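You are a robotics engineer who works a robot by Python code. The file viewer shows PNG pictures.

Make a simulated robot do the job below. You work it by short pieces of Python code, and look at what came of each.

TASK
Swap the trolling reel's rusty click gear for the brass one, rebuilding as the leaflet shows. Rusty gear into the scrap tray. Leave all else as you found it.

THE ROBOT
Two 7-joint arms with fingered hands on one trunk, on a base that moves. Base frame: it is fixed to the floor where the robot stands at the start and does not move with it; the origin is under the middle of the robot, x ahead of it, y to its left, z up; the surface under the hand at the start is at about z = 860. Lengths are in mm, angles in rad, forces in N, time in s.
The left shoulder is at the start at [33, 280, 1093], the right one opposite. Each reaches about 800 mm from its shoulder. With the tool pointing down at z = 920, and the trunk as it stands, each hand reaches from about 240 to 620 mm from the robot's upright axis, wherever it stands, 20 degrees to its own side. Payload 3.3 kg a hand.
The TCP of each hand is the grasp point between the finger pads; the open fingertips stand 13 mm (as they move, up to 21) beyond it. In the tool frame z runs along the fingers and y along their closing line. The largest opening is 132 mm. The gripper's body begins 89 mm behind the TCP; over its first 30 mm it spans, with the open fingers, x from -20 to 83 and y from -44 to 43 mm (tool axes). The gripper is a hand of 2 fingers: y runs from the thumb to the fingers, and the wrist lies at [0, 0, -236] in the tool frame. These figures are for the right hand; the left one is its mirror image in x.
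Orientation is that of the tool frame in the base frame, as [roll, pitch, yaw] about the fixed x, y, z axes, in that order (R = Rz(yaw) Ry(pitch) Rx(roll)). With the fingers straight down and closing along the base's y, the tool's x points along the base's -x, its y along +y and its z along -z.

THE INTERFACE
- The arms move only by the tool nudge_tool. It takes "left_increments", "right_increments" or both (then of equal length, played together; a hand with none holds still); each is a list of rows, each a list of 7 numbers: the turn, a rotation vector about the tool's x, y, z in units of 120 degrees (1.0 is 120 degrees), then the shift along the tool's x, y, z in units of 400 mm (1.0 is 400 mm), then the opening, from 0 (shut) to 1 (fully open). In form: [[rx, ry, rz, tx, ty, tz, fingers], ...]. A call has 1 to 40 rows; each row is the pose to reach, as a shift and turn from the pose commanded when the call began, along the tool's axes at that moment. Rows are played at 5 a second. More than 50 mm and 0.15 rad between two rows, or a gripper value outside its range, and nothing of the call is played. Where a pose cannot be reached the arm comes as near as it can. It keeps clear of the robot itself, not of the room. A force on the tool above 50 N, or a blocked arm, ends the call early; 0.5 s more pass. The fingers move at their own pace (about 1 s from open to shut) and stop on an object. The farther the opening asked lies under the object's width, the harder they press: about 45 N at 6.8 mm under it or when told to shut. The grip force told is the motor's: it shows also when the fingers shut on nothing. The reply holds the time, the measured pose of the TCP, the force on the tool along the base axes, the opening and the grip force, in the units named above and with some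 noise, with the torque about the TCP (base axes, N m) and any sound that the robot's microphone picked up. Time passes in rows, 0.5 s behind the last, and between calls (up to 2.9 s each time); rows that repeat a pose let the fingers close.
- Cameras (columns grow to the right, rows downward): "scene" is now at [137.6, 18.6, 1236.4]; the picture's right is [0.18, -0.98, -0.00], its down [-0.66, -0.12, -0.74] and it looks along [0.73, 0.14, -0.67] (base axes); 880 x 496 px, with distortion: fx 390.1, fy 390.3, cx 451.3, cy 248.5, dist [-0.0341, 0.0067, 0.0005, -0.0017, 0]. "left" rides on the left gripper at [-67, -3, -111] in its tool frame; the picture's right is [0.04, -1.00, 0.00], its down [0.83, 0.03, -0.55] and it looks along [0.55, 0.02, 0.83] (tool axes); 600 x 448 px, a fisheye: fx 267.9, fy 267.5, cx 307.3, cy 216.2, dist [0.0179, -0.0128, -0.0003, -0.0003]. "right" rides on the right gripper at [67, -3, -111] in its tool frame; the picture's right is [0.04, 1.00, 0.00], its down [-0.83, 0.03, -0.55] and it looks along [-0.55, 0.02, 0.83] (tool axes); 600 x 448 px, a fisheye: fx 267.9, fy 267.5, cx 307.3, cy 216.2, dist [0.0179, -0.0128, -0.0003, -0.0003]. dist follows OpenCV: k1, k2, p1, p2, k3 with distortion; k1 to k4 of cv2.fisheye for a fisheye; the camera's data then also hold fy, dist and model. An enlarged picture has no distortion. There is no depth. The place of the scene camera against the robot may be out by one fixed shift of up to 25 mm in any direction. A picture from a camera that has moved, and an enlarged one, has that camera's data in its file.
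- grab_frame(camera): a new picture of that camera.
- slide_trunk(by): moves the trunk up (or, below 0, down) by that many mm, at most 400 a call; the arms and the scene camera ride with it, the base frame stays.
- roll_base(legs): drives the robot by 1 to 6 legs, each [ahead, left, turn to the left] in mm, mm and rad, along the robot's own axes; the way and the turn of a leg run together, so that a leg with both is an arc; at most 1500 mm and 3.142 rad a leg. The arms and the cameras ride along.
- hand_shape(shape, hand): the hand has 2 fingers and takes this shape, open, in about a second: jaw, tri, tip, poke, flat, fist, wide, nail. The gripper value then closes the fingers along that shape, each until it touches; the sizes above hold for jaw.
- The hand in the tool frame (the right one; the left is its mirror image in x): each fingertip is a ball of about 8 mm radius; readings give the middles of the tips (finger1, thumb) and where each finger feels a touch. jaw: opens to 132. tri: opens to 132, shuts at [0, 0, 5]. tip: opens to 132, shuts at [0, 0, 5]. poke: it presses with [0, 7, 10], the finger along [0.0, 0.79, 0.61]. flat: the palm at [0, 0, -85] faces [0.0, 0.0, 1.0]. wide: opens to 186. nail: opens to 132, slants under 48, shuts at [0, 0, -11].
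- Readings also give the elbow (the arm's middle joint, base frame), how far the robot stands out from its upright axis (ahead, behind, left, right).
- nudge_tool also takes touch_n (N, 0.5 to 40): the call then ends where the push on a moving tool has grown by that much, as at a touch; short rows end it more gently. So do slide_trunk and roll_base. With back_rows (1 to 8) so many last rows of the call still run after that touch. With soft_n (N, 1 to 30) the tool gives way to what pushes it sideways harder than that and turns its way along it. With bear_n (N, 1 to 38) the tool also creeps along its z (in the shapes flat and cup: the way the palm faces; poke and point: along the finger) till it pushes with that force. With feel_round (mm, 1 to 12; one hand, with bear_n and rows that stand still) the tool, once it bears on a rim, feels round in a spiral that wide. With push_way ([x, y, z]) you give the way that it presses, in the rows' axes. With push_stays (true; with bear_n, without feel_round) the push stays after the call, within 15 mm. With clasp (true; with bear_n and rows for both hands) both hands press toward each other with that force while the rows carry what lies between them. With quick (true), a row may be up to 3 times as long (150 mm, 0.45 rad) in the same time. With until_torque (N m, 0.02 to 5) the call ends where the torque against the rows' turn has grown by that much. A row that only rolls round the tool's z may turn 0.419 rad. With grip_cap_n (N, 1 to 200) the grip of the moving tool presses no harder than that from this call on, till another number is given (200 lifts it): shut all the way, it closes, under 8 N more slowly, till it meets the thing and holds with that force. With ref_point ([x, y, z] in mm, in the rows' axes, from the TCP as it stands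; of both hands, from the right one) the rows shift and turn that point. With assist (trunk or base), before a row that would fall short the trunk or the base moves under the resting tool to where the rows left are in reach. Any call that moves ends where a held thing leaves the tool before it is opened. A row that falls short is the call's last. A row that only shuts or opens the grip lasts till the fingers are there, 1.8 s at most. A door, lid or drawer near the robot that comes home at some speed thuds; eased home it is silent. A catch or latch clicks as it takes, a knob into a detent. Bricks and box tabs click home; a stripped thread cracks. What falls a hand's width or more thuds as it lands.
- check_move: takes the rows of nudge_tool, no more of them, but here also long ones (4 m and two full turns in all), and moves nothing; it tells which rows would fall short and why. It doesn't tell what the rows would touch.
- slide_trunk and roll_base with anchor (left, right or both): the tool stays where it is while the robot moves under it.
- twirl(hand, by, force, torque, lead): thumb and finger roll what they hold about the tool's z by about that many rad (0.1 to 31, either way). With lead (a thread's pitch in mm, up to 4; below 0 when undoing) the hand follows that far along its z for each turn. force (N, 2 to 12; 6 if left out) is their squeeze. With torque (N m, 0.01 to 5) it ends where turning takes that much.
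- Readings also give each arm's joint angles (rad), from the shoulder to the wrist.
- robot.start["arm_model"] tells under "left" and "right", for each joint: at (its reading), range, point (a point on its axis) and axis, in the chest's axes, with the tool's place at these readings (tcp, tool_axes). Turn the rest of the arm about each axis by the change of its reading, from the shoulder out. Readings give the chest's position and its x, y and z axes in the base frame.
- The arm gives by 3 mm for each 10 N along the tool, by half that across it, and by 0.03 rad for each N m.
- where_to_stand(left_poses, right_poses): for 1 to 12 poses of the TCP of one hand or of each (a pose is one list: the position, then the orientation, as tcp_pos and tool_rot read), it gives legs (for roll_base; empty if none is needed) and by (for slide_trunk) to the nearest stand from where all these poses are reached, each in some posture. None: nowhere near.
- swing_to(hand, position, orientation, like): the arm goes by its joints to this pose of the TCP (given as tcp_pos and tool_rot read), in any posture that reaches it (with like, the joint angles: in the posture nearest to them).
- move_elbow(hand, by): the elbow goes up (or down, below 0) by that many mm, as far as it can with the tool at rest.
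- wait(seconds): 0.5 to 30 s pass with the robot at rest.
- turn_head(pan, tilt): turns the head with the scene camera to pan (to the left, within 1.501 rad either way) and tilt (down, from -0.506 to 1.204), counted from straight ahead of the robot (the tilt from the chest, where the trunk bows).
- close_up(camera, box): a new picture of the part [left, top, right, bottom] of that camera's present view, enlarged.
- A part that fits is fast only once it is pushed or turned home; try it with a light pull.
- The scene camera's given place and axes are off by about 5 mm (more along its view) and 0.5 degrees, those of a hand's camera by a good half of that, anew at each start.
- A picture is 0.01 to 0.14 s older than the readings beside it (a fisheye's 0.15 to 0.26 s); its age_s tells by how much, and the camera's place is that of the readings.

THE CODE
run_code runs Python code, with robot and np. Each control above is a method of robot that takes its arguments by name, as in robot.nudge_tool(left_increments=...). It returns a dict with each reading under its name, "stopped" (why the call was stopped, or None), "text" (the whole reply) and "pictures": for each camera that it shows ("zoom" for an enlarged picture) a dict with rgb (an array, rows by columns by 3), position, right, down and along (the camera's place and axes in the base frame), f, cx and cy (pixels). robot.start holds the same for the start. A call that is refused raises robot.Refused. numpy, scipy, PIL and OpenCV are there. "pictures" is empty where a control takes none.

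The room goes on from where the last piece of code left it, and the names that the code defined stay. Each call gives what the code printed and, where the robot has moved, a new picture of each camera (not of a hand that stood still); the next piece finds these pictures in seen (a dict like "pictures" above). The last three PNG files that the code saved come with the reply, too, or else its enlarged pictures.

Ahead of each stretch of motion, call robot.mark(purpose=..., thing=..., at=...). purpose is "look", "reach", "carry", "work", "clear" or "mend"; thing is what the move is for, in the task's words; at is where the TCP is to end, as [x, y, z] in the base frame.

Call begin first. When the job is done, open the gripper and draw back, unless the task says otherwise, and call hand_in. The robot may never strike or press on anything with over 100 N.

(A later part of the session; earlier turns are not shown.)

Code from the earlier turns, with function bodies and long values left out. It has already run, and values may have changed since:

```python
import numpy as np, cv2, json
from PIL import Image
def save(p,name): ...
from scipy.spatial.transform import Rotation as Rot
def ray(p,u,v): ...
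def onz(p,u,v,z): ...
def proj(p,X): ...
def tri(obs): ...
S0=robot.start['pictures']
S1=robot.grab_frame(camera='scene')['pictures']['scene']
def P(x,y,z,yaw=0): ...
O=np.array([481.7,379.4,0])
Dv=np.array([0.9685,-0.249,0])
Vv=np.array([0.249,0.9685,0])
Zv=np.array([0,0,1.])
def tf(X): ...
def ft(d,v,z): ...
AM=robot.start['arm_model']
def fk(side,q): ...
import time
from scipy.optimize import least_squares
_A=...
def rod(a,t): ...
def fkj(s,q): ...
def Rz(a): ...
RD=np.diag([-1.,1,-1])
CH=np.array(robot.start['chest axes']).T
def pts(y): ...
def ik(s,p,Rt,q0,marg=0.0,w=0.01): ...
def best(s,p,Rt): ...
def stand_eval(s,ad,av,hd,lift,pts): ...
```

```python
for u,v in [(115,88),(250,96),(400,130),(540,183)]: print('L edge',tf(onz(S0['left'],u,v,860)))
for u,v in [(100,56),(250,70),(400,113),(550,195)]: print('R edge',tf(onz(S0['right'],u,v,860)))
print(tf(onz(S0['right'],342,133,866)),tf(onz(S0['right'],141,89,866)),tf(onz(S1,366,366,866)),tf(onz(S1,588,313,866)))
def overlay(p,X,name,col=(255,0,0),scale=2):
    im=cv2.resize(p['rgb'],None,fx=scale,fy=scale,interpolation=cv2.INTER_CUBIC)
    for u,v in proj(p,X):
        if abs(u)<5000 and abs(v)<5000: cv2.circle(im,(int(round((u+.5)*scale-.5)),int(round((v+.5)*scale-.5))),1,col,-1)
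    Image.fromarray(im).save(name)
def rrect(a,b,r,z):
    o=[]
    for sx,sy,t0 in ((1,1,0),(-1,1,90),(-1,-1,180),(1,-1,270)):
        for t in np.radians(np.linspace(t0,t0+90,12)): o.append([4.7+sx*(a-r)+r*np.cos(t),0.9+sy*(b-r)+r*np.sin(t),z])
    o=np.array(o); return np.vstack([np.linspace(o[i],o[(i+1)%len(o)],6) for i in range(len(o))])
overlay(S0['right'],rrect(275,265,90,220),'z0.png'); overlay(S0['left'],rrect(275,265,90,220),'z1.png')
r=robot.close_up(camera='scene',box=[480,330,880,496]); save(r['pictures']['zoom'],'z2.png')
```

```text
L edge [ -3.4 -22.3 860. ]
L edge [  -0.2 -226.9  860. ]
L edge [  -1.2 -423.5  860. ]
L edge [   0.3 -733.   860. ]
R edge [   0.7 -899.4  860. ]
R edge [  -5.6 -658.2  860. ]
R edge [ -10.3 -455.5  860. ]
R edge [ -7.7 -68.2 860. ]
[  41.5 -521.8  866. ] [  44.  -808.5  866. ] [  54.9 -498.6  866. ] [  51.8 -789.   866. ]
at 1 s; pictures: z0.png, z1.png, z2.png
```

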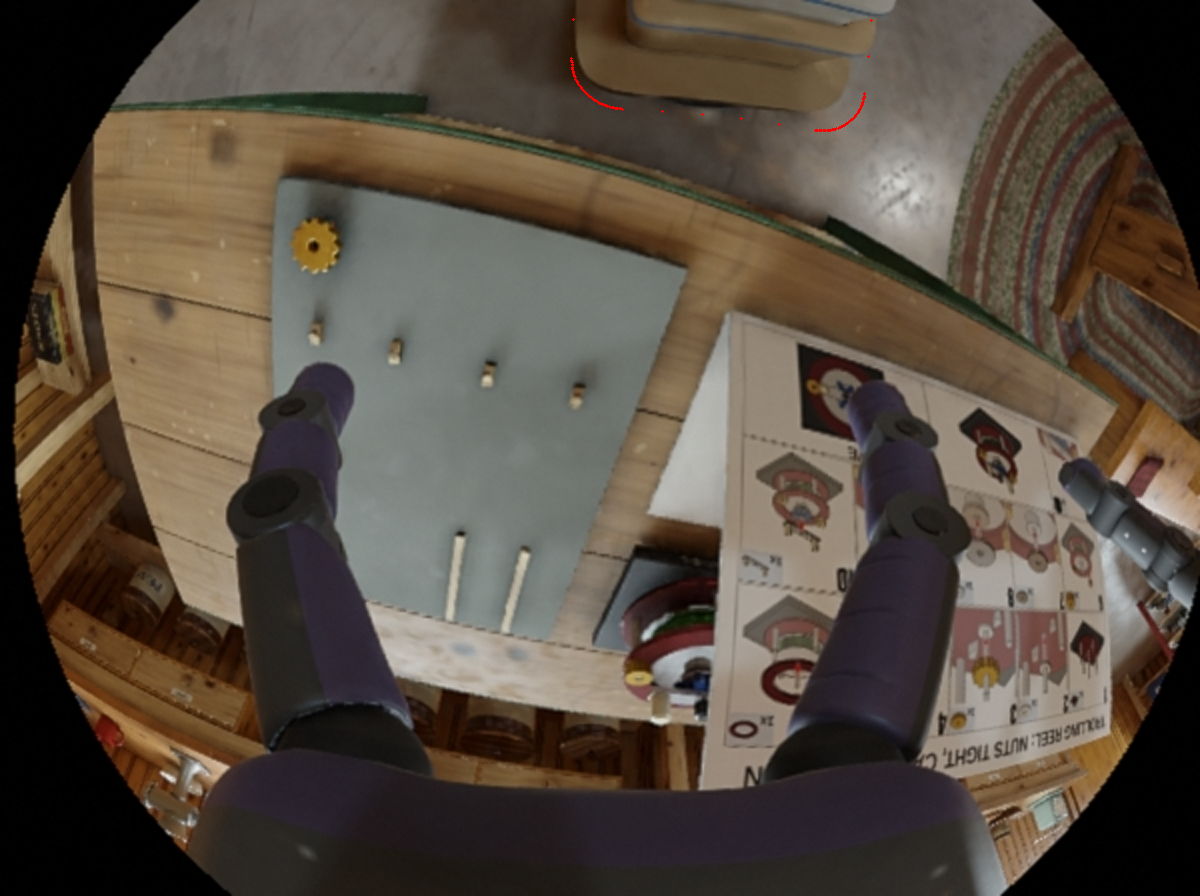

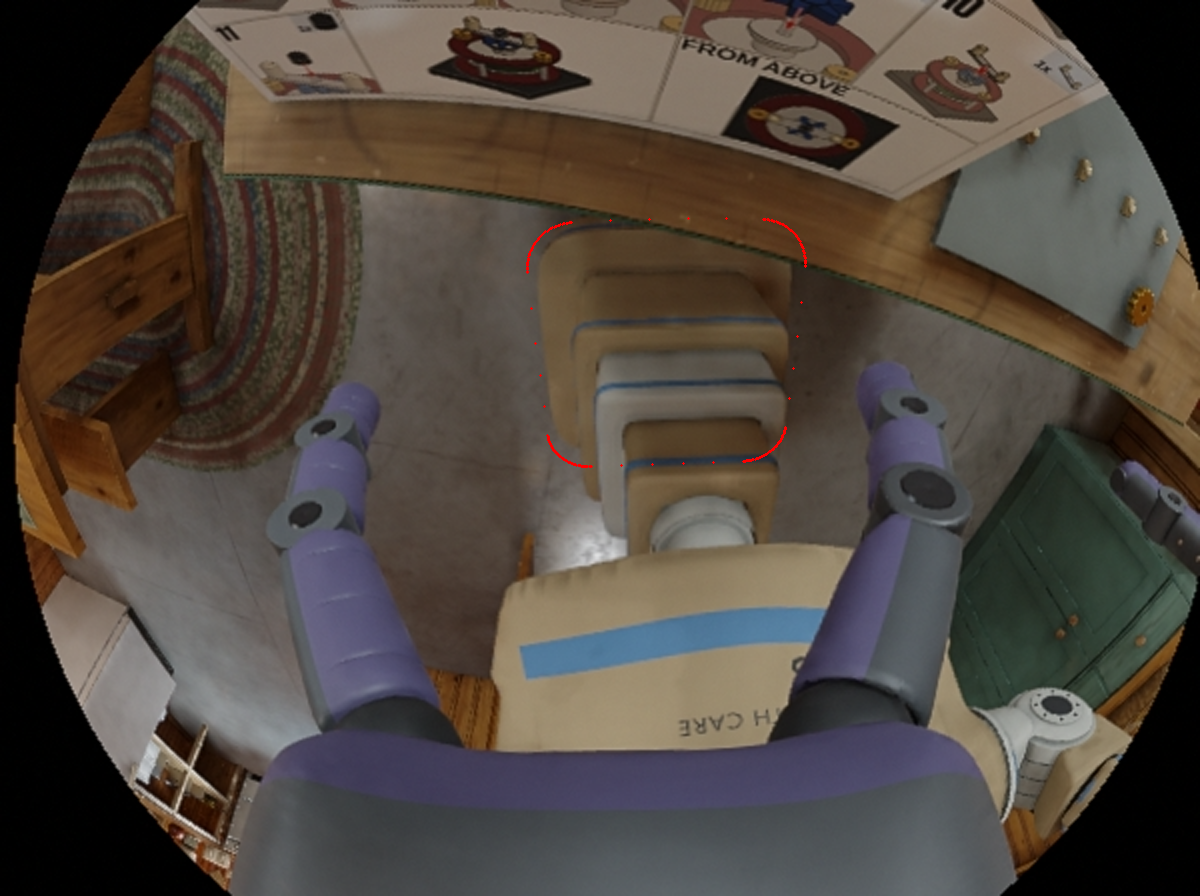

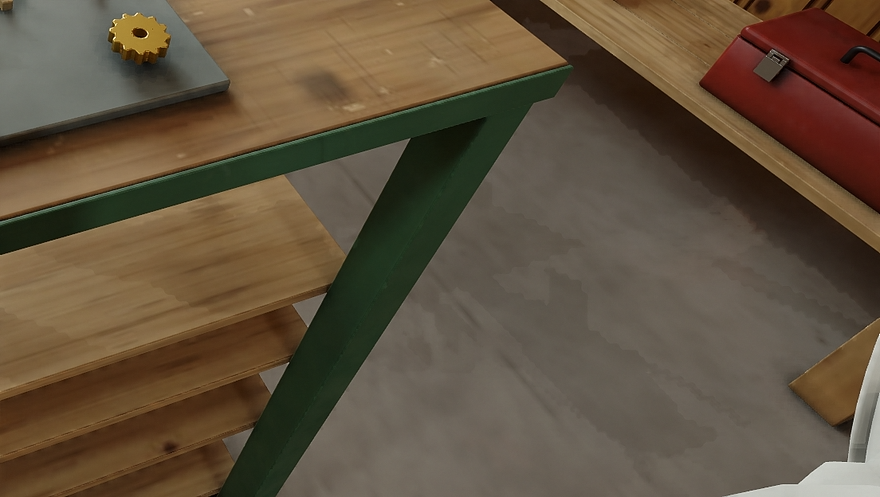

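```python
print('cab',tf(onz(S0['left'],527,213,0)),tf(onz(S0['left'],470,310,0)),'wood',tf(onz(S1,840,457,0)))
tg=ft(-335,-640,0); hd=-0.2515-1.13
d=Rz(-hd)@(tg-np.array([4.7,0.9,0])); print(d)
robot.mark(purpose='reach',thing='trolling reel (stand in front of the mat)',at=[160,-540,1284])
r=robot.roll_base(legs=[[0,0,hd],[float(d[0]),float(d[1]),0]]); print(r['stopped'],r['robot x, y, heading'])
r=robot.slide_trunk(by=200); print(r['stopped'])
r=robot.turn_head(pan=1.25,tilt=0.75); print(r['text'])
```

```text
cab [ -380.2 -1913.4     0. ] [-1395.4 -2062.9     0. ] wood [  -78.2 -1851.8     0. ]
[153.8 -36.4   0. ]
None [-9.6, -157.3, -1.38]
None
clock: 12.1
left_tcp_pos: [159.9, -530.8, 1282.8]
left_tool_rot: [3.141, -0.004, 1.764]
left_wrist_force: [-0.1, 0.2, -0.2]
left_moment: [0.01, 0.01, -0.01]
left_gripper_width: 131.9
left_finger_force: 0.1
left_shape: jaw
left_fingertips: [[0.1, 74.0, 5.0], [0.0, -74.9, 5.1]]
left_joint angles: [2.705, -0.19, -2.534, 1.253, -0.609, 1.384, -1.548]
left_elbow: [231.7, -278.7, 1536.4]
right_tcp_pos: [-115.4, -551.4, 1296.1]
right_tool_rot: [3.141, 0.0, 1.764]
right_wrist_force: [0.2, 0.9, 0.3]
right_moment: [-0.02, 0.01, 0.01]
right_gripper_width: 132.0
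right_finger_force: 0.0
right_shape: jaw
right_fingertips: [[-0.1, 73.8, 4.5], [0.5, -74.0, 5.0]]
right_joint angles: [2.686, 0.086, -2.257, 1.367, -1.471, 1.162, 0.923]
right_elbow: [-252.2, -376.6, 1544.6]
trunk travel left (down, up): [-575.0, 186.0]
robot x, y, heading: [-9.6, -157.0, -1.38]
stands out: [492.0, 296.0, 341.0, 355.0]
chest position: [-4.2, -161.2, 1290.6]
chest axes: [[0.1931, -0.9811, -0.0108], [0.9812, 0.1931, 0.0004], [0.0017, -0.0107, 0.9999]]
head pan, tilt: [1.25, 0.75]
at 12 s; pictures: scene, right, left
```

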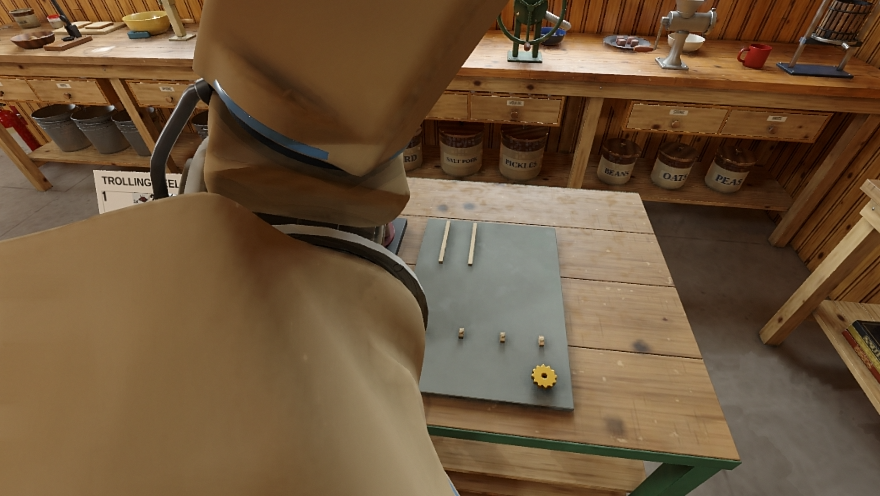

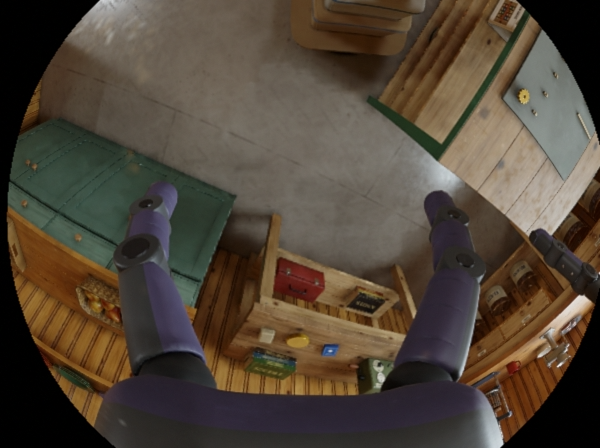

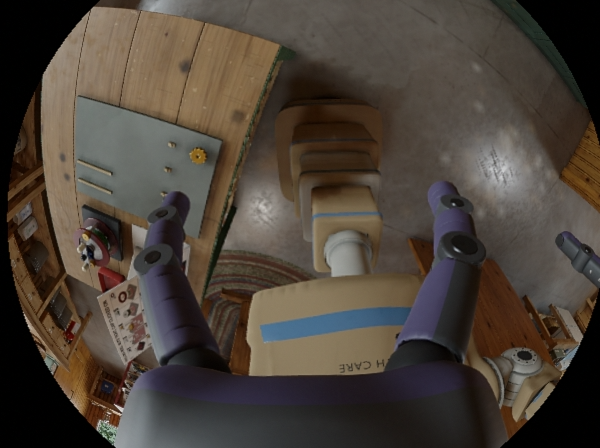

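```python
S2=dict(seen); st=r
for i,(c,b) in enumerate([('left',[60,195,160,295]),('left',[70,250,170,370]),('scene',[420,310,590,410])]):
    r=robot.close_up(camera=c,box=b); save(r['pictures']['zoom'],f'z{i}.png'); S2['z%d'%i]=r['pictures']['zoom']
print({k:v for k,v in S2['z0'].items() if k!='rgb'})
```

```text
{'position': array([ 170.2, -597. , 1393.8]), 'right': array([-1. , -0.2, -0. ]), 'down': array([-0.1,  0.8,  0.6]), 'along': array([-0.1,  0.5, -0.8]), 'f': 788.2, 'cx': 1081.5, 'cy': 171.5, 'age_s': 0.233}
at 12 s; pictures: z0.png, z1.png, z2.png
```

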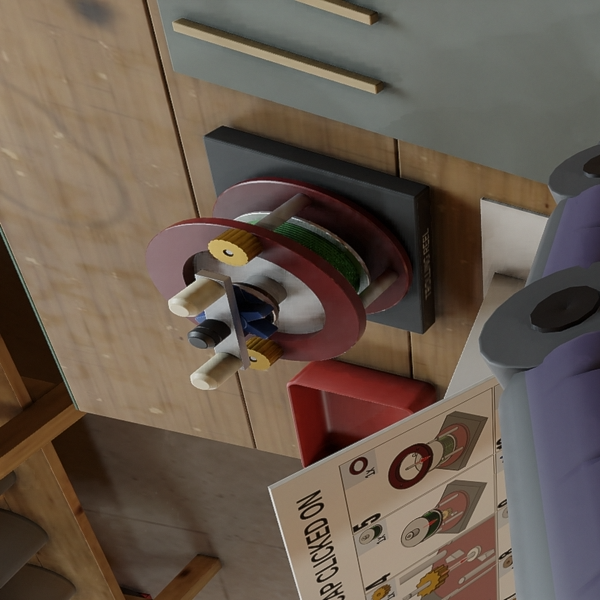

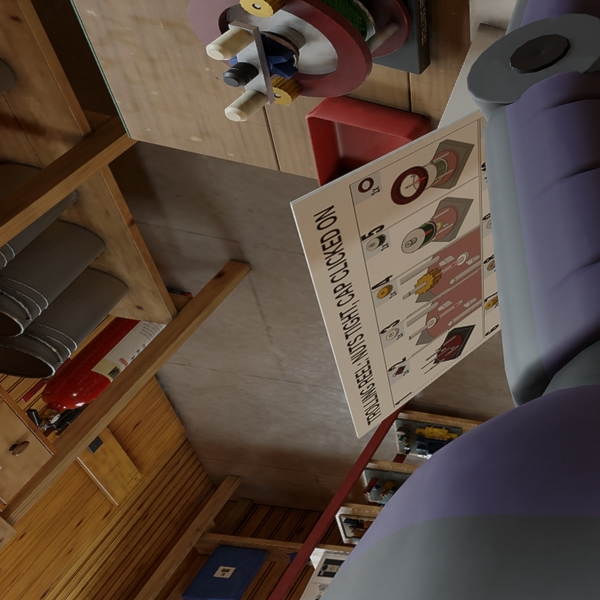

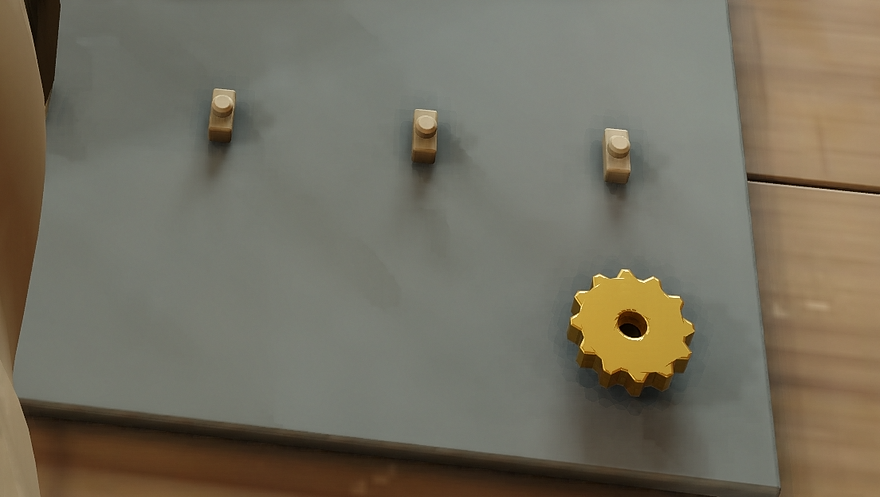

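```python
z0=S2['z0']
im=cv2.resize(S0['right']['rgb'][260:370,285:365],None,fx=8,fy=8,interpolation=cv2.INTER_CUBIC); Image.fromarray(im).save('z0.png')
for n,(u,v),z in [('plate FR bot',(428,185),860),('plate BR bot',(222,126),860),('plate FL bot',(434,322),860),('plate FRtop',(413,193),876),('plate BR top',(205,137),876),('plate FL top',(422,333),876),('tray a',(288,383),890),('tray b',(420,398),890),('tray c',(318,362),860),('tray d',(432,386),860),('foot',(482,198),861),('dowel',(379,88),872),('dowel',(175,24),872),('matBL',(172,78),860)]:
    print(n,tf(onz(z0,u,v,z)))
for n,a,b in [('nut',(318,339),(229,253)),('knob',(329,353),(178,306))]:
    X,e=tri([(S0['right'],*a),(z0,*b)]); print(n,tf(X),e)
X,e=tri([(S0['right'],351,396),(z0,269,486)]); print('leaf TR',tf(X),e)
```

```text
plate FR bot [ 291.5 -469.9  860. ]
plate BR bot [ 438.8 -467.7  860. ]
plate FL bot [ 290.7 -300.6  860. ]
plate FRtop [ 292.3 -473.   876. ]
plate BR top [ 437.5 -467.8  876. ]
plate FL top [ 290.7 -302.6  876. ]
tray a [ 399.1 -200.   890. ]
tray b [ 285.8 -226.2  890. ]
tray c [ 395.9 -196.8  860. ]
tray d [ 294.7 -203.1  860. ]
foot [ 249.8 -474.2  861. ]
dowel [ 314.7 -564.6  872. ]
dowel [ 444.7 -564.   872. ]
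matBL [ 466.7 -501.4  860. ]
nut [ 355.6 -456.   964.6] [1.7, 1.7]
knob [ 361.1 -433.7  993.2] [3.9, 3.9]
leaf TR [ 210.1 -473.9 1120.9] [0.5, 0.5]
at 12 s; pictures: z0.png
```

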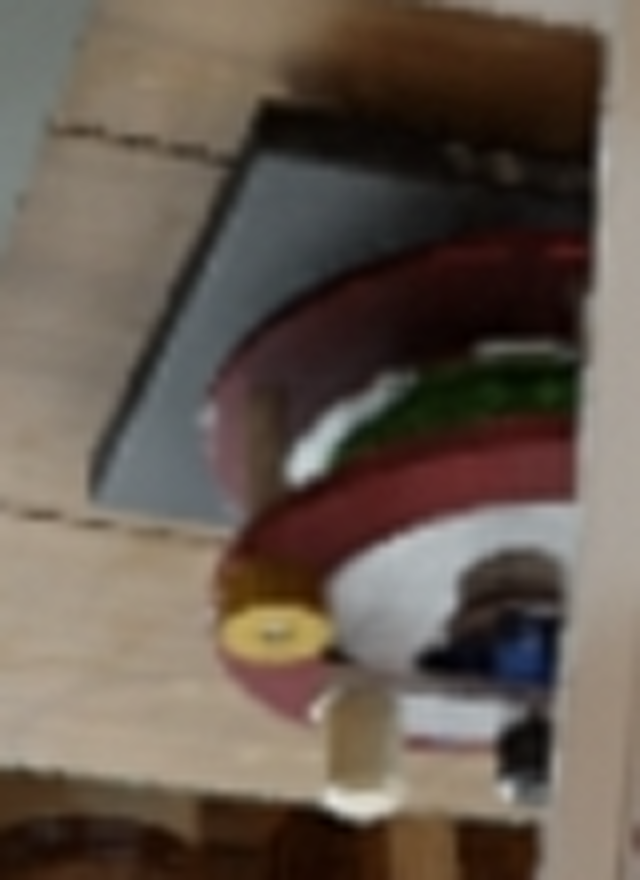

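```python
TH0=np.arctan2(Dv[1],Dv[0]); Dv=np.array([np.cos(TH0),np.sin(TH0),0]); Vv=np.array([-np.sin(TH0),np.cos(TH0),0])
RT=Rz(TH0)
class G: pass
G.st=st; G.g=1.0
def Rtool(psi): return Rz(TH0+psi)@RD
def meas(r=None):
    r=r or G.st
    return np.array(r['left_tcp_pos'],float),Rot.from_euler('xyz',r['left_tool_rot']).as_matrix()
def psi_of(R): 
    x=RT.T@(-R[:,0]); return np.arctan2(x[1],x[0])
def show(r=None,tag=''):
    r=r or G.st; p,R=meas(r); zt=RT.T@R[:,2]
    print(tag,'t%.1f'%r['clock'],'tcp',tf(p),'psi %.3f'%psi_of(R),'lean %.3f %.3f'%(zt[0],zt[1]),'F',RT.T@np.array(r['left_wrist_force']),'M',np.round(RT.T@np.array(r['left_moment']),2).tolist(),'w',r['left_gripper_width'],'gf',r['left_finger_force'],'STOP:' if r['stopped'] else '',r['stopped'] or '')
    known=('clock','left_','right_','trunk travel','robot x','stands out','chest ','head pan','at ')
    for l in r['text'].split('\n'):
        if not l.startswith(known) or 'touch' in l: print('   >',l)
def mkrows(poses,p0,R0):
    rows=[]
    for p,R,g in poses:
        rows.append([*(Rot.from_matrix(R0.T@R).as_rotvec()/np.radians(120)),*(R0.T@(p-p0)/400),float(np.clip(g,0,1))])
    return [[float(x) for x in r] for r in rows]
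def chk(lst):
    p0,R0=meas(); rows=mkrows([(ft(*X),Rtool(ps) if np.isscalar(ps) else ps,G.g) for X,ps in lst],p0,R0)
    r=robot.check_move(left_increments=rows); print(r['text'])
PS=-np.pi/2
chk([((300,-600,1150),PS),((362,-390,1080),PS),((362,-390,895),PS),((362,-390,1060),PS),((362,-324,960),PS)])
chk([((300,-600,1150),PS),((380,-594,880),PS),((380,-594,1000),PS),((150,-630,885),PS),((150,-770,885),PS),((85,-770,885),PS),((300,-760,880),PS)])
chk([((300,-600,1150),PS),((362,-390,1080),PS),((344,-180,1000),PS),((344,-180,920),PS)])
C=np.array(st['chest position']); RC=np.array(st['chest axes']).T
print(tf(C+RC@np.array([16,280,0])))
for X in [(362,-390,1060),(362,-390,895),(362,-324,960),(380,-594,880),(150,-630,885),(85,-770,885),(300,-760,880),(344,-180,930)]:
    q,e,m,Pj=best('left',RC.T@(ft(*X)-C),RC.T@Rtool(PS)); print(X,np.round(q,2).tolist(),round(e,1),round(m,2))
```

```text
left hand would fall short: row 1, 2, 3, 4, 5 (row 1: joint 3, 5 at its end (1 is at the shoulder); short by 196.0 mm and 0.157 rad; another posture of the arm reaches the last pose; with assist the robot looks for a place from which the rows are in reach)
left fingertips at the last pose, as now bent (base frame): [[823.0, -43.0, 957.0], [679.0, -6.0, 956.0]]
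left hand would fall short: row 1, 2, 3, 4, 7 (row 1: joint 3, 5 at its end (1 is at the shoulder); short by 196.0 mm and 0.157 rad; another posture of the arm reaches the last pose; with assist the robot looks for a place from which the rows are in reach)
left fingertips at the last pose, as now bent (base frame): [[655.0, -450.0, 878.0], [511.0, -413.0, 877.0]]
left hand would fall short: row 1, 2, 3, 4 (row 1: joint 3, 5 at its end (1 is at the shoulder); short by 196.0 mm and 0.157 rad; the last pose is in reach with the trunk moved by -50.0 mm; with assist the robot looks for a place from which the rows are in reach)
left fingertips at the last pose, as now bent (base frame): [[841.0, 101.0, 916.0], [697.0, 138.0, 916.0]]
[ -76.5 -538.2 1290.5]
(362, -390, 1060) [-0.71, 2.21, -1.68, 1.24, 1.11, 0.64, -2.8] 0.1 0.2
(362, -390, 895) [-1.08, 1.95, -1.02, 1.16, 0.66, 0.5, -3.0] 0.1 0.0
(362, -324, 960) [-0.9, 1.85, -1.52, 0.94, 1.08, 0.53, -2.8] 0.1 0.2
(380, -594, 880) [1.83, 1.17, -2.57, 1.54, -0.94, -0.06, -3.0] 170.0 0.0
(150, -630, 885) [1.93, 1.45, -2.49, 2.21, -1.08, -0.29, -2.92] 0.6 0.08
(85, -770, 885) [1.68, 0.84, -2.22, 2.06, -1.03, -0.19, -2.44] 0.0 0.35
(300, -760, 880) [1.79, 0.88, -2.57, 1.37, -0.79, 0.25, -3.0] 35.0 0.0
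(344, -180, 930) [-1.15, 1.21, -0.77, 0.12, 0.89, 1.08, -3.0] 30.5 0.0
at 12 s; pictures: scene
```

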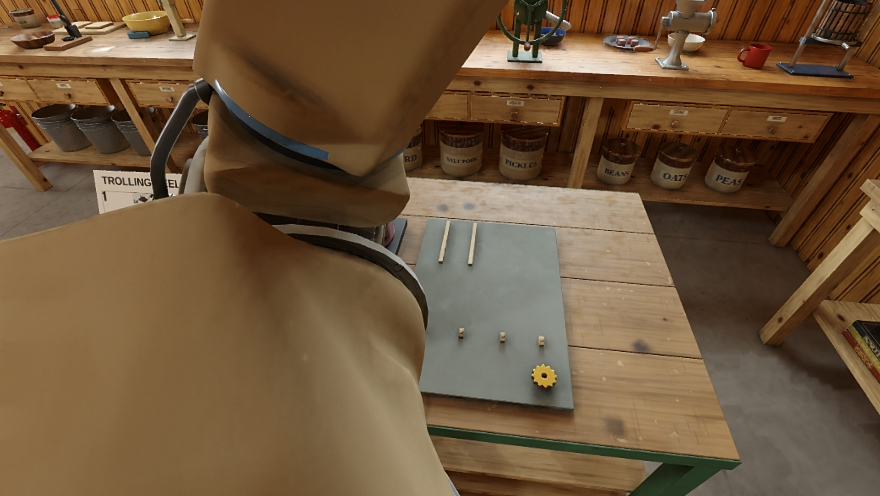

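```python
rng=np.random.default_rng(0)
RG=_A['left'][3]
def maxmarg(X,Rt,fam,C=C,RC=RC):
    p=RC.T@(ft(*X)-C); R=RC.T@Rt; bestr=None
    for k in range(6):
        q0=np.array(fam)+rng.normal(size=7)*0.3*(k>0); q0[6]=rng.uniform(-2.5,2.5)
        for marg in (0.6,0.45,0.3,0.2,0.1,0.0):
            if bestr is not None and marg<=bestr[2]: break
            q,e,m,Pj=ik('left',p,R,q0,marg,w=0.002)
            if e<1 and abs(q[0]-fam[0])<1.4 and abs(q[2]-fam[2])<1.6:
                bestr=(q,e,m,Pj); break
    return bestr
famA=[2.2,1.0,-2.0,1.4,-0.5,0.5,0]; famB=[-0.5,2.0,-0.5,1.4,0.3,0.5,0]
TG=[(362,-390,1060),(362,-390,895),(362,-324,960),(380,-594,880),(380,-594,1040),(150,-630,885),(150,-700,1000),(85,-770,885),(280,-740,880)]
for nm,fam in (('A',famA),('B',famB)):
  for ps in (PS,0,-PS):
    print(nm,round(ps,2))
    for X in TG:
        b=maxmarg(X,Rtool(ps),fam)
        print('   ',X,None if b is None else (np.round(b[0],2).tolist(),round(float(b[2]),2),np.round(tf(C+RC@b[3][3])).tolist()))
```

```text
A -1.57
    (362, -390, 1060) None
    (362, -390, 895) ([0.98, 1.76, -1.78, 1.1, -0.87, 0.43, 2.19], 0.6, [176.0, -390.0, 1301.0])
    (362, -324, 960) ([0.88, 1.88, -1.64, 0.97, -1.02, 0.57, 1.95], 0.45, [162.0, -371.0, 1329.0])
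    (380, -594, 880) ([1.62, 1.3, -2.27, 1.03, -0.99, 0.33, 2.52], 0.3, [215.0, -508.0, 1277.0])
    (380, -594, 1040) None
    (150, -630, 885) ([1.96, 1.45, -2.52, 2.21, -1.07, -0.29, -2.92], 0.04, [208.0, -465.0, 1289.0])
    (150, -700, 1000) ([2.35, 1.21, -2.47, 2.27, -1.29, 0.09, -2.63], 0.1, [208.0, -514.0, 1359.0])
    (85, -770, 885) ([1.71, 0.82, -2.27, 2.06, -0.99, -0.18, -2.44], 0.3, [196.0, -646.0, 1302.0])
    (280, -740, 880) ([1.32, 1.12, -1.63, 1.33, -1.25, -0.04, 2.9], 0.1, [213.0, -563.0, 1250.0])
A 0
    (362, -390, 1060) None
    (362, -390, 895) ([1.07, 1.75, -1.83, 1.09, -0.91, 0.41, -2.55], 0.45, [176.0, -388.0, 1297.0])
    (362, -324, 960) ([0.93, 1.87, -1.65, 0.95, -1.06, 0.54, -2.8], 0.2, [162.0, -371.0, 1325.0])
    (380, -594, 880) ([1.62, 1.3, -2.27, 1.03, -0.99, 0.33, -2.19], 0.3, [215.0, -508.0, 1277.0])
    (380, -594, 1040) None
    (150, -630, 885) ([1.73, 1.48, -2.27, 2.21, -1.11, -0.3, -1.36], 0.3, [206.0, -460.0, 1281.0])
    (150, -700, 1000) ([2.33, 1.22, -2.44, 2.27, -1.3, 0.09, -1.06], 0.12, [208.0, -514.0, 1356.0])
    (85, -770, 885) ([1.71, 0.82, -2.27, 2.06, -0.99, -0.18, -0.87], 0.3, [196.0, -646.0, 1302.0])
    (280, -740, 880) ([1.69, 1.06, -2.27, 1.41, -0.99, 0.14, -1.65], 0.3, [214.0, -579.0, 1291.0])
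A 1.57
    (362, -390, 1060) None
    (362, -390, 895) ([0.98, 1.75, -1.78, 1.1, -0.87, 0.43, -0.95], 0.6, [176.0, -390.0, 1301.0])
    (362, -324, 960) ([0.88, 1.88, -1.64, 0.97, -1.02, 0.57, -1.19], 0.45, [162.0, -372.0, 1329.0])
    (380, -594, 880) ([1.62, 1.3, -2.27, 1.03, -0.99, 0.33, -0.62], 0.3, [215.0, -508.0, 1277.0])
    (380, -594, 1040) None
    (150, -630, 885) ([1.73, 1.48, -2.27, 2.21, -1.11, -0.3, 0.21], 0.3, [206.0, -460.0, 1281.0])
    (150, -700, 1000) ([2.26, 1.24, -2.34, 2.26, -1.36, 0.09, 0.5], 0.11, [210.0, -512.0, 1347.0])
    (85, -770, 885) ([1.71, 0.82, -2.27, 2.06, -0.99, -0.18, 0.7], 0.3, [196.0, -646.0, 1302.0])
    (280, -740, 880) ([1.69, 1.06, -2.27, 1.41, -0.99, 0.14, -0.07], 0.3, [214.0, -579.0, 1291.0])
B -1.57
    (362, -390, 1060) ([0.36, 2.11, -1.12, 1.27, -1.02, 0.68, 2.21], 0.45, [148.0, -396.0, 1415.0])
    (362, -390, 895) ([0.39, 1.77, -1.45, 1.18, -0.59, 0.52, 2.4], 0.6, [183.0, -405.0, 1321.0])
    (362, -324, 960) ([0.33, 1.94, -1.59, 1.15, -0.41, 0.74, 2.4], 0.6, [168.0, -394.0, 1364.0])
    (380, -594, 880) ([0.82, 1.27, -0.93, 0.81, -1.37, -0.09, 2.16], 0.1, [208.0, -502.0, 1230.0])
    (380, -594, 1040) ([-0.43, 2.1, -0.25, 1.31, -0.95, 0.64, 2.7], 0.3, [190.0, -505.0, 1408.0])
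    (150, -630, 885) ([-0.94, 2.37, -0.29, 2.23, -0.17, -0.22, -2.78], 0.2, [191.0, -610.0, 1387.0])
    (150, -700, 1000) ([-0.51, 2.37, -0.0, 2.29, -0.66, 0.14, -2.58], 0.2, [163.0, -565.0, 1457.0])
    (85, -770, 885) None
    (280, -740, 880) None
B 0
    (362, -390, 1060) ([0.34, 2.12, -1.12, 1.28, -0.99, 0.69, -2.49], 0.45, [148.0, -398.0, 1417.0])
    (362, -390, 895) ([-0.5, 1.87, -1.11, 1.24, 0.08, 0.59, -1.84], 0.65, [200.0, -451.0, 1338.0])
    (362, -324, 960) ([-0.55, 1.9, -1.58, 1.07, 0.75, 0.67, -1.49], 0.6, [196.0, -447.0, 1348.0])
    (380, -594, 880) ([-1.15, 2.15, -0.28, 1.22, -0.08, 0.57, -1.51], 0.0, [213.0, -567.0, 1327.0])
    (380, -594, 1040) ([-0.43, 2.12, -0.27, 1.32, -0.92, 0.65, -1.99], 0.45, [190.0, -506.0, 1410.0])
    (150, -630, 885) ([-0.94, 2.37, -0.29, 2.23, -0.17, -0.22, -1.21], 0.2, [191.0, -610.0, 1387.0])
    (150, -700, 1000) ([-0.51, 2.37, -0.0, 2.29, -0.66, 0.14, -1.01], 0.2, [163.0, -565.0, 1457.0])
    (85, -770, 885) None
    (280, -740, 880) ([0.35, 0.38, 0.26, 1.47, 0.67, -2.0, 1.69], 0.01, [79.0, -592.0, 1049.0])
B 1.57
    (362, -390, 1060) ([0.34, 2.12, -1.12, 1.28, -0.99, 0.69, -0.92], 0.45, [148.0, -398.0, 1417.0])
    (362, -390, 895) ([-0.55, 1.88, -1.1, 1.24, 0.13, 0.59, -0.24], 0.6, [201.0, -455.0, 1338.0])
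    (362, -324, 960) ([-0.29, 1.93, -1.6, 1.15, 0.44, 0.73, -0.15], 0.64, [188.0, -435.0, 1363.0])
    (380, -594, 880) ([-1.13, 2.09, -0.15, 1.21, -0.26, 0.56, -0.07], 0.02, [215.0, -553.0, 1324.0])
    (380, -594, 1040) ([-0.43, 2.12, -0.27, 1.32, -0.92, 0.65, -0.42], 0.45, [190.0, -506.0, 1410.0])
    (150, -630, 885) ([-0.92, 2.31, -0.25, 2.23, -0.24, -0.23, 0.35], 0.23, [195.0, -596.0, 1384.0])
    (150, -700, 1000) ([-0.51, 2.37, -0.0, 2.29, -0.66, 0.14, 0.56], 0.2, [163.0, -565.0, 1457.0])
    (85, -770, 885) None
    (280, -740, 880) None
at 12 s; pictures: none, as the robot has not moved
```

```python
from scipy.optimize import minimize
def mm(X,C,RC,lo,hi,seed):
    # table frame; tool down, yaw free; maximise the joint margin
    p=RC.T@(np.array(X,float)-C); zt=RC.T@np.array([0,0,-1.]); e1=RC.T@np.array([1.,0,0]); e2=RC.T@np.array([0,1.,0])
    def ceq(x):
        t,R,P,Ax=fkj('left',np.r_[x[:6],0]); return np.r_[(t-p)/300,R[:,2]@e1,R[:,2]@e2]
    def Jeq(x):
        t,R,P,Ax=fkj('left',np.r_[x[:6],0]); dz=np.cross(Ax,R[:,2])
        J=np.vstack([np.cross(Ax,t-P).T/300,dz@e1,dz@e2]); J[:,6]=0; return J
    L=RG[:6,0].copy(); L[3]=0.35; H=RG[:6,1]
    A=np.vstack([np.c_[np.eye(6),-np.ones(6)],np.c_[-np.eye(6),-np.ones(6)]]); b=np.r_[-L,H]
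    r=minimize(lambda x:-x[6],np.r_[seed[:6],0],jac=lambda x:np.r_[np.zeros(6),-1],bounds=[(lo[i],hi[i]) for i in range(6)]+[(-1,0.5)],constraints=[dict(type='eq',fun=ceq,jac=Jeq),dict(type='ineq',fun=lambda x:A@x+b,jac=lambda x:A)],method='SLSQP',options=dict(maxiter=40))
    if np.abs(ceq(r.x)).max()>3e-3 or fkj('left',np.r_[r.x[:6],0])[1][:,2]@zt<0: return -1,r.x,0
    Pw=(RC@fkj('left',np.r_[r.x[:6],0])[2].T).T+C
    seg=np.vstack([np.linspace(Pw[i],Pw[j],12) for i,j in ((1,3),(3,4),(4,5))])
    cl=np.min(np.sqrt((seg[:,0]-210)**2+np.maximum(0,-474-seg[:,1])**2+np.maximum(0,seg[:,2]-1121)**2))
    return r.x[6],r.x,cl
FB=([-1.6,1.62,-2.6,0,-1.9,-1.5],[1.3,3,1.5,3,1.9,1.8],[-0.4,2.05,-0.6,1.4,-0.2,0.4])
FA=([0.6,-0.4,-3,0,-1.9,-1.5],[3.3,1.5,-0.6,3,1.9,1.8],[2.2,1.1,-2.2,1.4,-0.9,0.3])
TG=[(362,-390,1060),(362,-390,895),(362,-324,960),(380,-594,880),(330,-594,1040),(150,-630,885),(150,-700,885),(85,-770,885),(260,-720,880),(344,-200,930)]
def ev(th,sv,lift,F):
    ad=-((175*np.cos(th)+165*np.sin(th)+80)+28); ad=min(ad,-300)
    off=Rz(-th)@np.array([22,280,0]); av=sv-off[1]
    RCc=Rz(-th); Cc=np.array([ad,av,1090.6+lift])+RCc@np.array([5,0,0])
    o=[mm(X,Cc,RCc,*F) for X in TG]
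    print('%s th%.2f ax(%d,%d) sv%d L%d'%('B' if F is FB else 'A',th,ad,av,sv,lift),' '.join('%5.2f'%x[0] for x in o),'cl',int(o[1][2]))
t=time.time()
for th in (1.13,1.35,1.57):
  for sv in (-538,-620,-700):
    for lift in (80,140,200): ev(th,sv,lift,FB)
for th in (0.5,0.8,1.13):
  for sv in (-400,-470,-538):
    for lift in (150,230,310): ev(th,sv,lift,FA)
print(time.time()-t)
```

```text
B th1.13 ax(-331,-637) sv-538 L80  0.26  0.50  0.43  0.50  0.25  0.06  0.22  0.22  0.45  0.49 cl 118
B th1.13 ax(-331,-637) sv-538 L140  0.34  0.50  0.50  0.40  0.37  0.14  0.29  0.11  0.29  0.37 cl 130
B th1.13 ax(-331,-637) sv-538 L200  0.44  0.50  0.50  0.05  0.47  0.27  0.11 -0.04  0.05 -1.00 cl 136
B th1.13 ax(-331,-719) sv-620 L80  0.35  0.50  0.50  0.50  0.24 -0.01  0.04 -0.03  0.50 -1.00 cl 110
B th1.13 ax(-331,-719) sv-620 L140  0.40  0.50  0.50  0.50  0.35  0.07  0.12  0.05  0.50 -1.00 cl 119
B th1.13 ax(-331,-719) sv-620 L200  0.47  0.50  0.48  0.39  0.46  0.21  0.26  0.03  0.28 -1.00 cl 123
B th1.13 ax(-331,-799) sv-700 L80  0.36  0.50 -1.00  0.50  0.22  0.03 -0.01 -0.21  0.48 -1.00 cl 87
B th1.13 ax(-331,-799) sv-700 L140  0.46  0.30 -1.00  0.50  0.32  0.11  0.07 -1.00  0.50 -1.00 cl 97
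B th1.13 ax(-331,-799) sv-700 L200  0.50 -1.00 -1.00  0.50  0.42  0.24  0.20  0.04  0.50 -1.00 cl 0
B th1.35 ax(-307,-577) sv-538 L80  0.09  0.27  0.18  0.50  0.21 -0.08  0.07  0.15  0.50  0.28 cl 115
B th1.35 ax(-307,-577) sv-538 L140  0.15  0.50  0.23  0.50  0.31  0.01  0.16  0.17  0.50  0.29 cl 140
B th1.35 ax(-307,-577) sv-538 L200  0.22  0.50  0.44  0.50  0.42  0.15  0.17  0.00  0.23  0.14 cl 144
B th1.35 ax(-307,-659) sv-620 L80  0.13  0.23  0.26  0.48  0.13 -0.16 -0.10 -0.13  0.37 -1.00 cl 107
B th1.35 ax(-307,-659) sv-620 L140  0.16  0.41  0.28  0.50  0.23 -0.07 -0.01 -0.04  0.44 -1.00 cl 134
B th1.35 ax(-307,-659) sv-620 L200  0.20  0.35  0.34  0.50  0.32  0.07  0.13  0.02  0.50 -1.00 cl 141
B th1.35 ax(-307,-739) sv-700 L80  0.32  0.31  0.12  0.38  0.06 -0.12 -0.16 -1.00  0.30 -1.00 cl 111
B th1.35 ax(-307,-739) sv-700 L140  0.29  0.36  0.01  0.50  0.13 -0.03 -0.07 -0.21  0.37 -1.00 cl 118
B th1.35 ax(-307,-739) sv-700 L200  0.29 -1.00 -1.00  0.50  0.20  0.11  0.07 -0.05  0.50 -1.00 cl 0
B th1.57 ax(-300,-516) sv-538 L80 -0.05  0.34 -0.03  0.46  0.13 -0.11  0.05  0.13  0.50  0.06 cl 135
B th1.57 ax(-300,-516) sv-538 L140 -0.02  0.35  0.00  0.50  0.22 -0.02  0.13  0.21  0.50 -1.00 cl 142
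B th1.57 ax(-300,-516) sv-538 L200  0.02  0.15 -1.00  0.50  0.32  0.12  0.27  0.08  0.50 -1.00 cl 145
B th1.57 ax(-300,-598) sv-620 L80 -0.02  0.04  0.10  0.39  0.02 -0.20 -0.13 -0.15  0.33 -1.00 cl 126
B th1.57 ax(-300,-598) sv-620 L140 -0.03  0.20  0.12  0.50  0.09 -0.10 -0.04 -0.06  0.41 -1.00 cl 137
B th1.57 ax(-300,-598) sv-620 L200 -0.03  0.19  0.14  0.50  0.15  0.05  0.10  0.09  0.50 -1.00 cl 145
B th1.57 ax(-300,-678) sv-700 L80  0.03  0.11  0.02  0.50 -0.09 -0.15 -0.20 -0.35  0.23 -1.00 cl 115
B th1.57 ax(-300,-678) sv-700 L140  0.07 -1.00 -0.03  0.50 -0.04 -0.06 -0.10 -0.23  0.33 -1.00 cl 0
B th1.57 ax(-300,-678) sv-700 L200  0.10 -1.00 -1.00  0.50 -0.00  0.08  0.05 -0.06  0.45 -1.00 cl 0
A th0.50 ax(-340,-635) sv-400 L150 -1.00 -0.43 -1.00 -1.00 -1.00  0.40  0.40  0.32 -1.00 -1.00 cl 42
A th0.50 ax(-340,-635) sv-400 L230 -1.00 -1.00 -1.00 -1.00 -1.00  0.45  0.43  0.27 -1.00 -1.00 cl 0
A th0.50 ax(-340,-635) sv-400 L310 -0.43 -1.00 -1.00 -1.00 -1.00  0.50  0.23  0.06 -1.00 -1.00 cl 0
A th0.50 ax(-340,-705) sv-470 L150 -1.00 -1.00 -1.00 -1.00 -0.40  0.39  0.40  0.43  0.07 -1.00 cl 0
A th0.50 ax(-340,-705) sv-470 L230 -1.00 -1.00 -1.00 -1.00 -0.24  0.45  0.45  0.45 -0.26 -1.00 cl 0
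A th0.50 ax(-340,-705) sv-470 L310 -1.00 -1.00 -1.00 -1.00 -0.25  0.50  0.50  0.47 -1.00 -1.00 cl 0
A th0.50 ax(-340,-773) sv-538 L150 -1.00 -1.00 -1.00 -1.00 -0.33  0.36  0.39  0.42  0.35 -1.00 cl 0
A th0.50 ax(-340,-773) sv-538 L230 -1.00 -1.00 -1.00 -1.00 -0.09  0.46  0.45  0.45  0.27 -1.00 cl 0
A th0.50 ax(-340,-773) sv-538 L310 -1.00 -1.00 -1.00 -1.00 -0.06  0.50  0.50  0.50 -0.38 -1.00 cl 0
A th0.80 ax(-348,-579) sv-400 L150 -0.24  0.28  0.10 -1.00 -0.04  0.38  0.39  0.41  0.19 -0.06 cl 106
A th0.80 ax(-348,-579) sv-400 L230  0.10  0.24  0.27 -1.00  0.20  0.46  0.45  0.44 -0.11  0.10 cl 114
A th0.80 ax(-348,-579) sv-400 L310  0.27 -0.18  0.16 -1.00  0.26  0.50  0.50  0.45 -1.00 -1.00 cl 87
A th0.80 ax(-348,-649) sv-470 L150 -1.00  0.26 -0.16 -0.15  0.07  0.34  0.38  0.41  0.36 -1.00 cl 101
A th0.80 ax(-348,-649) sv-470 L230  0.05  0.19  0.07 -1.00  0.21  0.45  0.46  0.45  0.44 -1.00 cl 109
A th0.80 ax(-348,-649) sv-470 L310  0.25 -1.00  0.03 -1.00  0.33  0.50  0.50  0.50  0.08 -1.00 cl 0
A th0.80 ax(-348,-717) sv-538 L150 -1.00  0.05 -1.00  0.05  0.03  0.29  0.35  0.39  0.36 -1.00 cl 84
A th0.80 ax(-348,-717) sv-538 L230 -0.29  0.05 -0.12 -0.10  0.18  0.45  0.45  0.44  0.46 -1.00 cl 94
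A th0.80 ax(-348,-717) sv-538 L310  0.04 -1.00 -1.00 -1.00  0.33  0.50  0.50  0.50  0.46 -1.00 cl 0
A th1.13 ax(-331,-499) sv-400 L150 -1.00 -1.00 -1.00  0.32  0.03  0.33  0.37  0.40  0.36 -1.00 cl 0
A th1.13 ax(-331,-499) sv-400 L230 -1.00 -1.00 -1.00  0.25  0.17  0.45  0.46  0.45  0.45 -1.00 cl 0
A th1.13 ax(-331,-499) sv-400 L310 -1.00 -1.00 -1.00 -1.00  0.32  0.50  0.50  0.50  0.19 -1.00 cl 0
A th1.13 ax(-331,-569) sv-470 L150 -1.00 -1.00 -1.00  0.30 -0.09  0.27  0.33  0.39  0.34 -1.00 cl 0
A th1.13 ax(-331,-569) sv-470 L230 -1.00 -1.00 -1.00  0.49  0.06  0.45  0.45  0.45  0.47 -1.00 cl 0
A th1.13 ax(-331,-569) sv-470 L310 -1.00 -1.00 -1.00  0.21  0.27  0.50  0.50  0.50  0.50 -1.00 cl 0
A th1.13 ax(-331,-637) sv-538 L150 -1.00 -1.00 -1.00  0.25 -0.31 -1.00  0.27  0.34  0.30 -1.00 cl 0
A th1.13 ax(-331,-637) sv-538 L230 -1.00 -1.00 -1.00  0.50 -1.00  0.37  0.45  0.44  0.48 -1.00 cl 0
A th1.13 ax(-331,-637) sv-538 L310 -1.00 -1.00 -1.00  0.37 -1.00  0.50  0.50  0.50  0.50 -1.00 cl 0
16.711835145950317
at 12 s; pictures: none, as the robot has not moved
```

```python
PS=np.pi/2
def chest(r=None):
    r=r or G.st; return np.array(r['chest position']),np.array(r['chest axes']).T
def leafdist(X):
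    # table frame points -> distance to the leaning leaflet sheet
    X=np.atleast_2d(X); a=np.array([60,860.]); b=np.array([210,1121.]); u=(b-a)/np.linalg.norm(b-a)
    s=np.clip((X[:,[0,2]]-a)@u,0,np.linalg.norm(b-a)); d=np.linalg.norm(X[:,[0,2]]-a-s[:,None]*u,axis=1)
    return np.sqrt(d**2+np.maximum(0,-474-X[:,1])**2)
def armpts(q,C,RC):
    x,R,Pj,Ax=fkj('left',q); Pw=np.array([tf(C+RC@p) for p in list(Pj)+[x]])
    return np.vstack([np.linspace(Pw[i],Pw[j],10) for i,j in ((1,3),(3,4),(4,5),(5,7))]),Pw,RT.T@RC@R
C,RC=chest(); qa=np.array(G.st['left_joint angles'])
for X in [(200,-720,1200),(300,-650,1150),(362,-520,1130),(100,-700,1250)]:
  for seed in ([-0.4,2.1,-0.3,1.5,-0.8,0.7,0],[0.3,2.2,-0.6,1.5,-1.0,0.7,0]):
    q,e,m,Pj=ik('left',RC.T@(ft(*X)-C),RC.T@Rtool(PS),seed,0.15,w=0.003)
    print(X,np.round(q,2).tolist(),round(e,1))
    if e<2:
      for s in np.linspace(0,1,7):
        seg,Pw,R=armpts(qa+(q-qa)*s,C,RC); print('    ',Pw[7].round(),'elb',Pw[3].round(),'tz',R[2,2].round(2),'cl',leafdist(seg).min().round())
```

```text
(200, -720, 1200) [-0.16, 2.42, 0.27, 1.86, -1.28, 0.79, 0.16] 0.0
     [ -86. -958. 1285.] elb [ -78. -697. 1537.] tz -1.0 cl 339.0
     [-140. -937. 1225.] elb [  69. -733. 1455.] tz -0.77 cl 339.0
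     [ -96. -928. 1220.] elb [ 173. -686. 1332.] tz -0.37 cl 282.0
     [  28. -891. 1186.] elb [ 214. -564. 1257.] tz -0.21 cl 163.0
     [ 147. -797. 1153.] elb [ 201. -442. 1290.] tz -0.44 cl 169.0
     [ 208. -715. 1173.] elb [ 164. -415. 1405.] tz -0.83 cl 238.0
     [ 200. -720. 1200.] elb [ 121. -515. 1506.] tz -1.0 cl 259.0
(200, -720, 1200) [-0.16, 2.42, 0.27, 1.86, -1.28, 0.79, 0.16] 0.0
     [ -86. -958. 1285.] elb [ -78. -697. 1537.] tz -1.0 cl 339.0
     [-140. -937. 1225.] elb [  69. -733. 1455.] tz -0.77 cl 339.0
     [ -96. -928. 1220.] elb [ 173. -686. 1332.] tz -0.37 cl 282.0
     [  28. -891. 1186.] elb [ 214. -564. 1257.] tz -0.21 cl 163.0
     [ 147. -797. 1153.] elb [ 201. -442. 1290.] tz -0.44 cl 169.0
     [ 208. -715. 1173.] elb [ 164. -415. 1405.] tz -0.83 cl 238.0
     [ 200. -720. 1200.] elb [ 121. -515. 1506.] tz -1.0 cl 259.0
(300, -650, 1150) [-0.16, 2.42, -0.26, 1.67, -0.97, 0.78, -0.14] 0.0
     [ -86. -958. 1285.] elb [ -78. -697. 1537.] tz -1.0 cl 339.0
     [-117. -949. 1211.] elb [  70. -733. 1453.] tz -0.79 cl 339.0
     [ -69. -942. 1171.] elb [ 174. -686. 1327.] tz -0.41 cl 280.0
     [  51. -894. 1106.] elb [ 213. -564. 1249.] tz -0.26 cl 157.0
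     [ 179. -775. 1057.] elb [ 200. -442. 1280.] tz -0.49 cl 148.0
     [ 268. -658. 1086.] elb [ 167. -412. 1394.] tz -0.84 cl 173.0
     [ 300. -650. 1150.] elb [ 131. -508. 1496.] tz -1.0 cl 200.0
(300, -650, 1150) [-0.16, 2.42, -0.26, 1.67, -0.97, 0.78, -0.14] 0.0
     [ -86. -958. 1285.] elb [ -78. -697. 1537.] tz -1.0 cl 339.0
     [-117. -949. 1211.] elb [  70. -733. 1453.] tz -0.79 cl 339.0
     [ -69. -942. 1171.] elb [ 174. -686. 1327.] tz -0.41 cl 280.0
     [  51. -894. 1106.] elb [ 213. -564. 1249.] tz -0.26 cl 157.0
     [ 179. -775. 1057.] elb [ 200. -442. 1280.] tz -0.49 cl 148.0
     [ 268. -658. 1086.] elb [ 167. -412. 1394.] tz -0.84 cl 173.0
     [ 300. -650. 1150.] elb [ 131. -508. 1496.] tz -1.0 cl 200.0
(362, -520, 1130) [-0.08, 2.36, -0.75, 1.45, -0.77, 0.87, -0.47] 0.0
     [ -86. -958. 1285.] elb [ -78. -697. 1537.] tz -1.0 cl 339.0
     [ -95. -957. 1204.] elb [  69. -733. 1455.] tz -0.81 cl 339.0
     [ -41. -945. 1136.] elb [ 172. -690. 1329.] tz -0.46 cl 283.0
     [  68. -881. 1047.] elb [ 211. -572. 1247.] tz -0.31 cl 159.0
     [ 190. -735.  983.] elb [ 201. -447. 1266.] tz -0.52 cl 116.0
     [ 292. -573. 1017.] elb [ 171. -402. 1371.] tz -0.85 cl 127.0
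     [ 362. -520. 1130.] elb [ 138. -478. 1481.] tz -1.0 cl 159.0
(362, -520, 1130) [-0.06, 2.32, -0.7, 1.43, -0.89, 0.84, -0.53] 0.0
     [ -86. -958. 1285.] elb [ -78. -697. 1537.] tz -1.0 cl 339.0
     [ -96. -958. 1206.] elb [  67. -733. 1456.] tz -0.81 cl 339.0
     [ -43. -948. 1140.] elb [ 169. -692. 1332.] tz -0.47 cl 286.0
     [  67. -887. 1052.] elb [ 211. -578. 1248.] tz -0.33 cl 164.0
     [ 190. -744.  987.] elb [ 203. -454. 1262.] tz -0.52 cl 120.0
     [ 292. -580. 1017.] elb [ 174. -403. 1364.] tz -0.85 cl 130.0
     [ 362. -520. 1130.] elb [ 142. -471. 1475.] tz -1.0 cl 159.0
(100, -700, 1250) [0.07, 2.42, 0.51, 2.18, -1.32, 0.97, 0.52] 14.7
(100, -700, 1250) [0.07, 2.42, 0.51, 2.18, -1.32, 0.97, 0.52] 14.7
at 12 s; pictures: none, as the robot has not moved
```

```python
def eul(R): return [float(x) for x in Rot.from_matrix(R).as_euler('xyz')]
def mark(p,t,X): robot.mark(purpose=p,thing=t,at=[round(float(x),1) for x in ft(*X)])
mark('reach','cap of the trolling reel',(200,-720,1130))
r=robot.swing_to(hand='left',position=[float(x) for x in ft(200,-720,1200)],orientation=eul(Rtool(PS)),like=[-0.16,2.42,0.27,1.86,-1.28,0.79,0.16]); G.st=r; show(); print(r['left_joint angles'])
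r=robot.slide_trunk(by=-70); G.st=r; show(); print(r['left_joint angles'],r['chest position'])
```

```text
t17.4 tcp [ 201.7 -720.4 1198.4] psi 1.571 lean -0.000 -0.000 F [0.7 1.2 0.3] M [-0.01, -0.01, -0.01] w 131.9 gf 0.0  
[-0.143, 2.416, 0.246, 1.88, -1.265, 0.784, 0.168]
 t18.8 tcp [ 201.6 -719.5 1130.4] psi 1.571 lean -0.000 -0.002 F [-0.2 -0.3 -0.4] M [-0.0, 0.01, -0.01] w 131.9 gf 0.1  
[-0.103, 2.457, 0.175, 1.901, -1.182, 0.808, 0.192] [-3.0, -162.9, 1223.6]
at 19 s; pictures: scene, right, left
```

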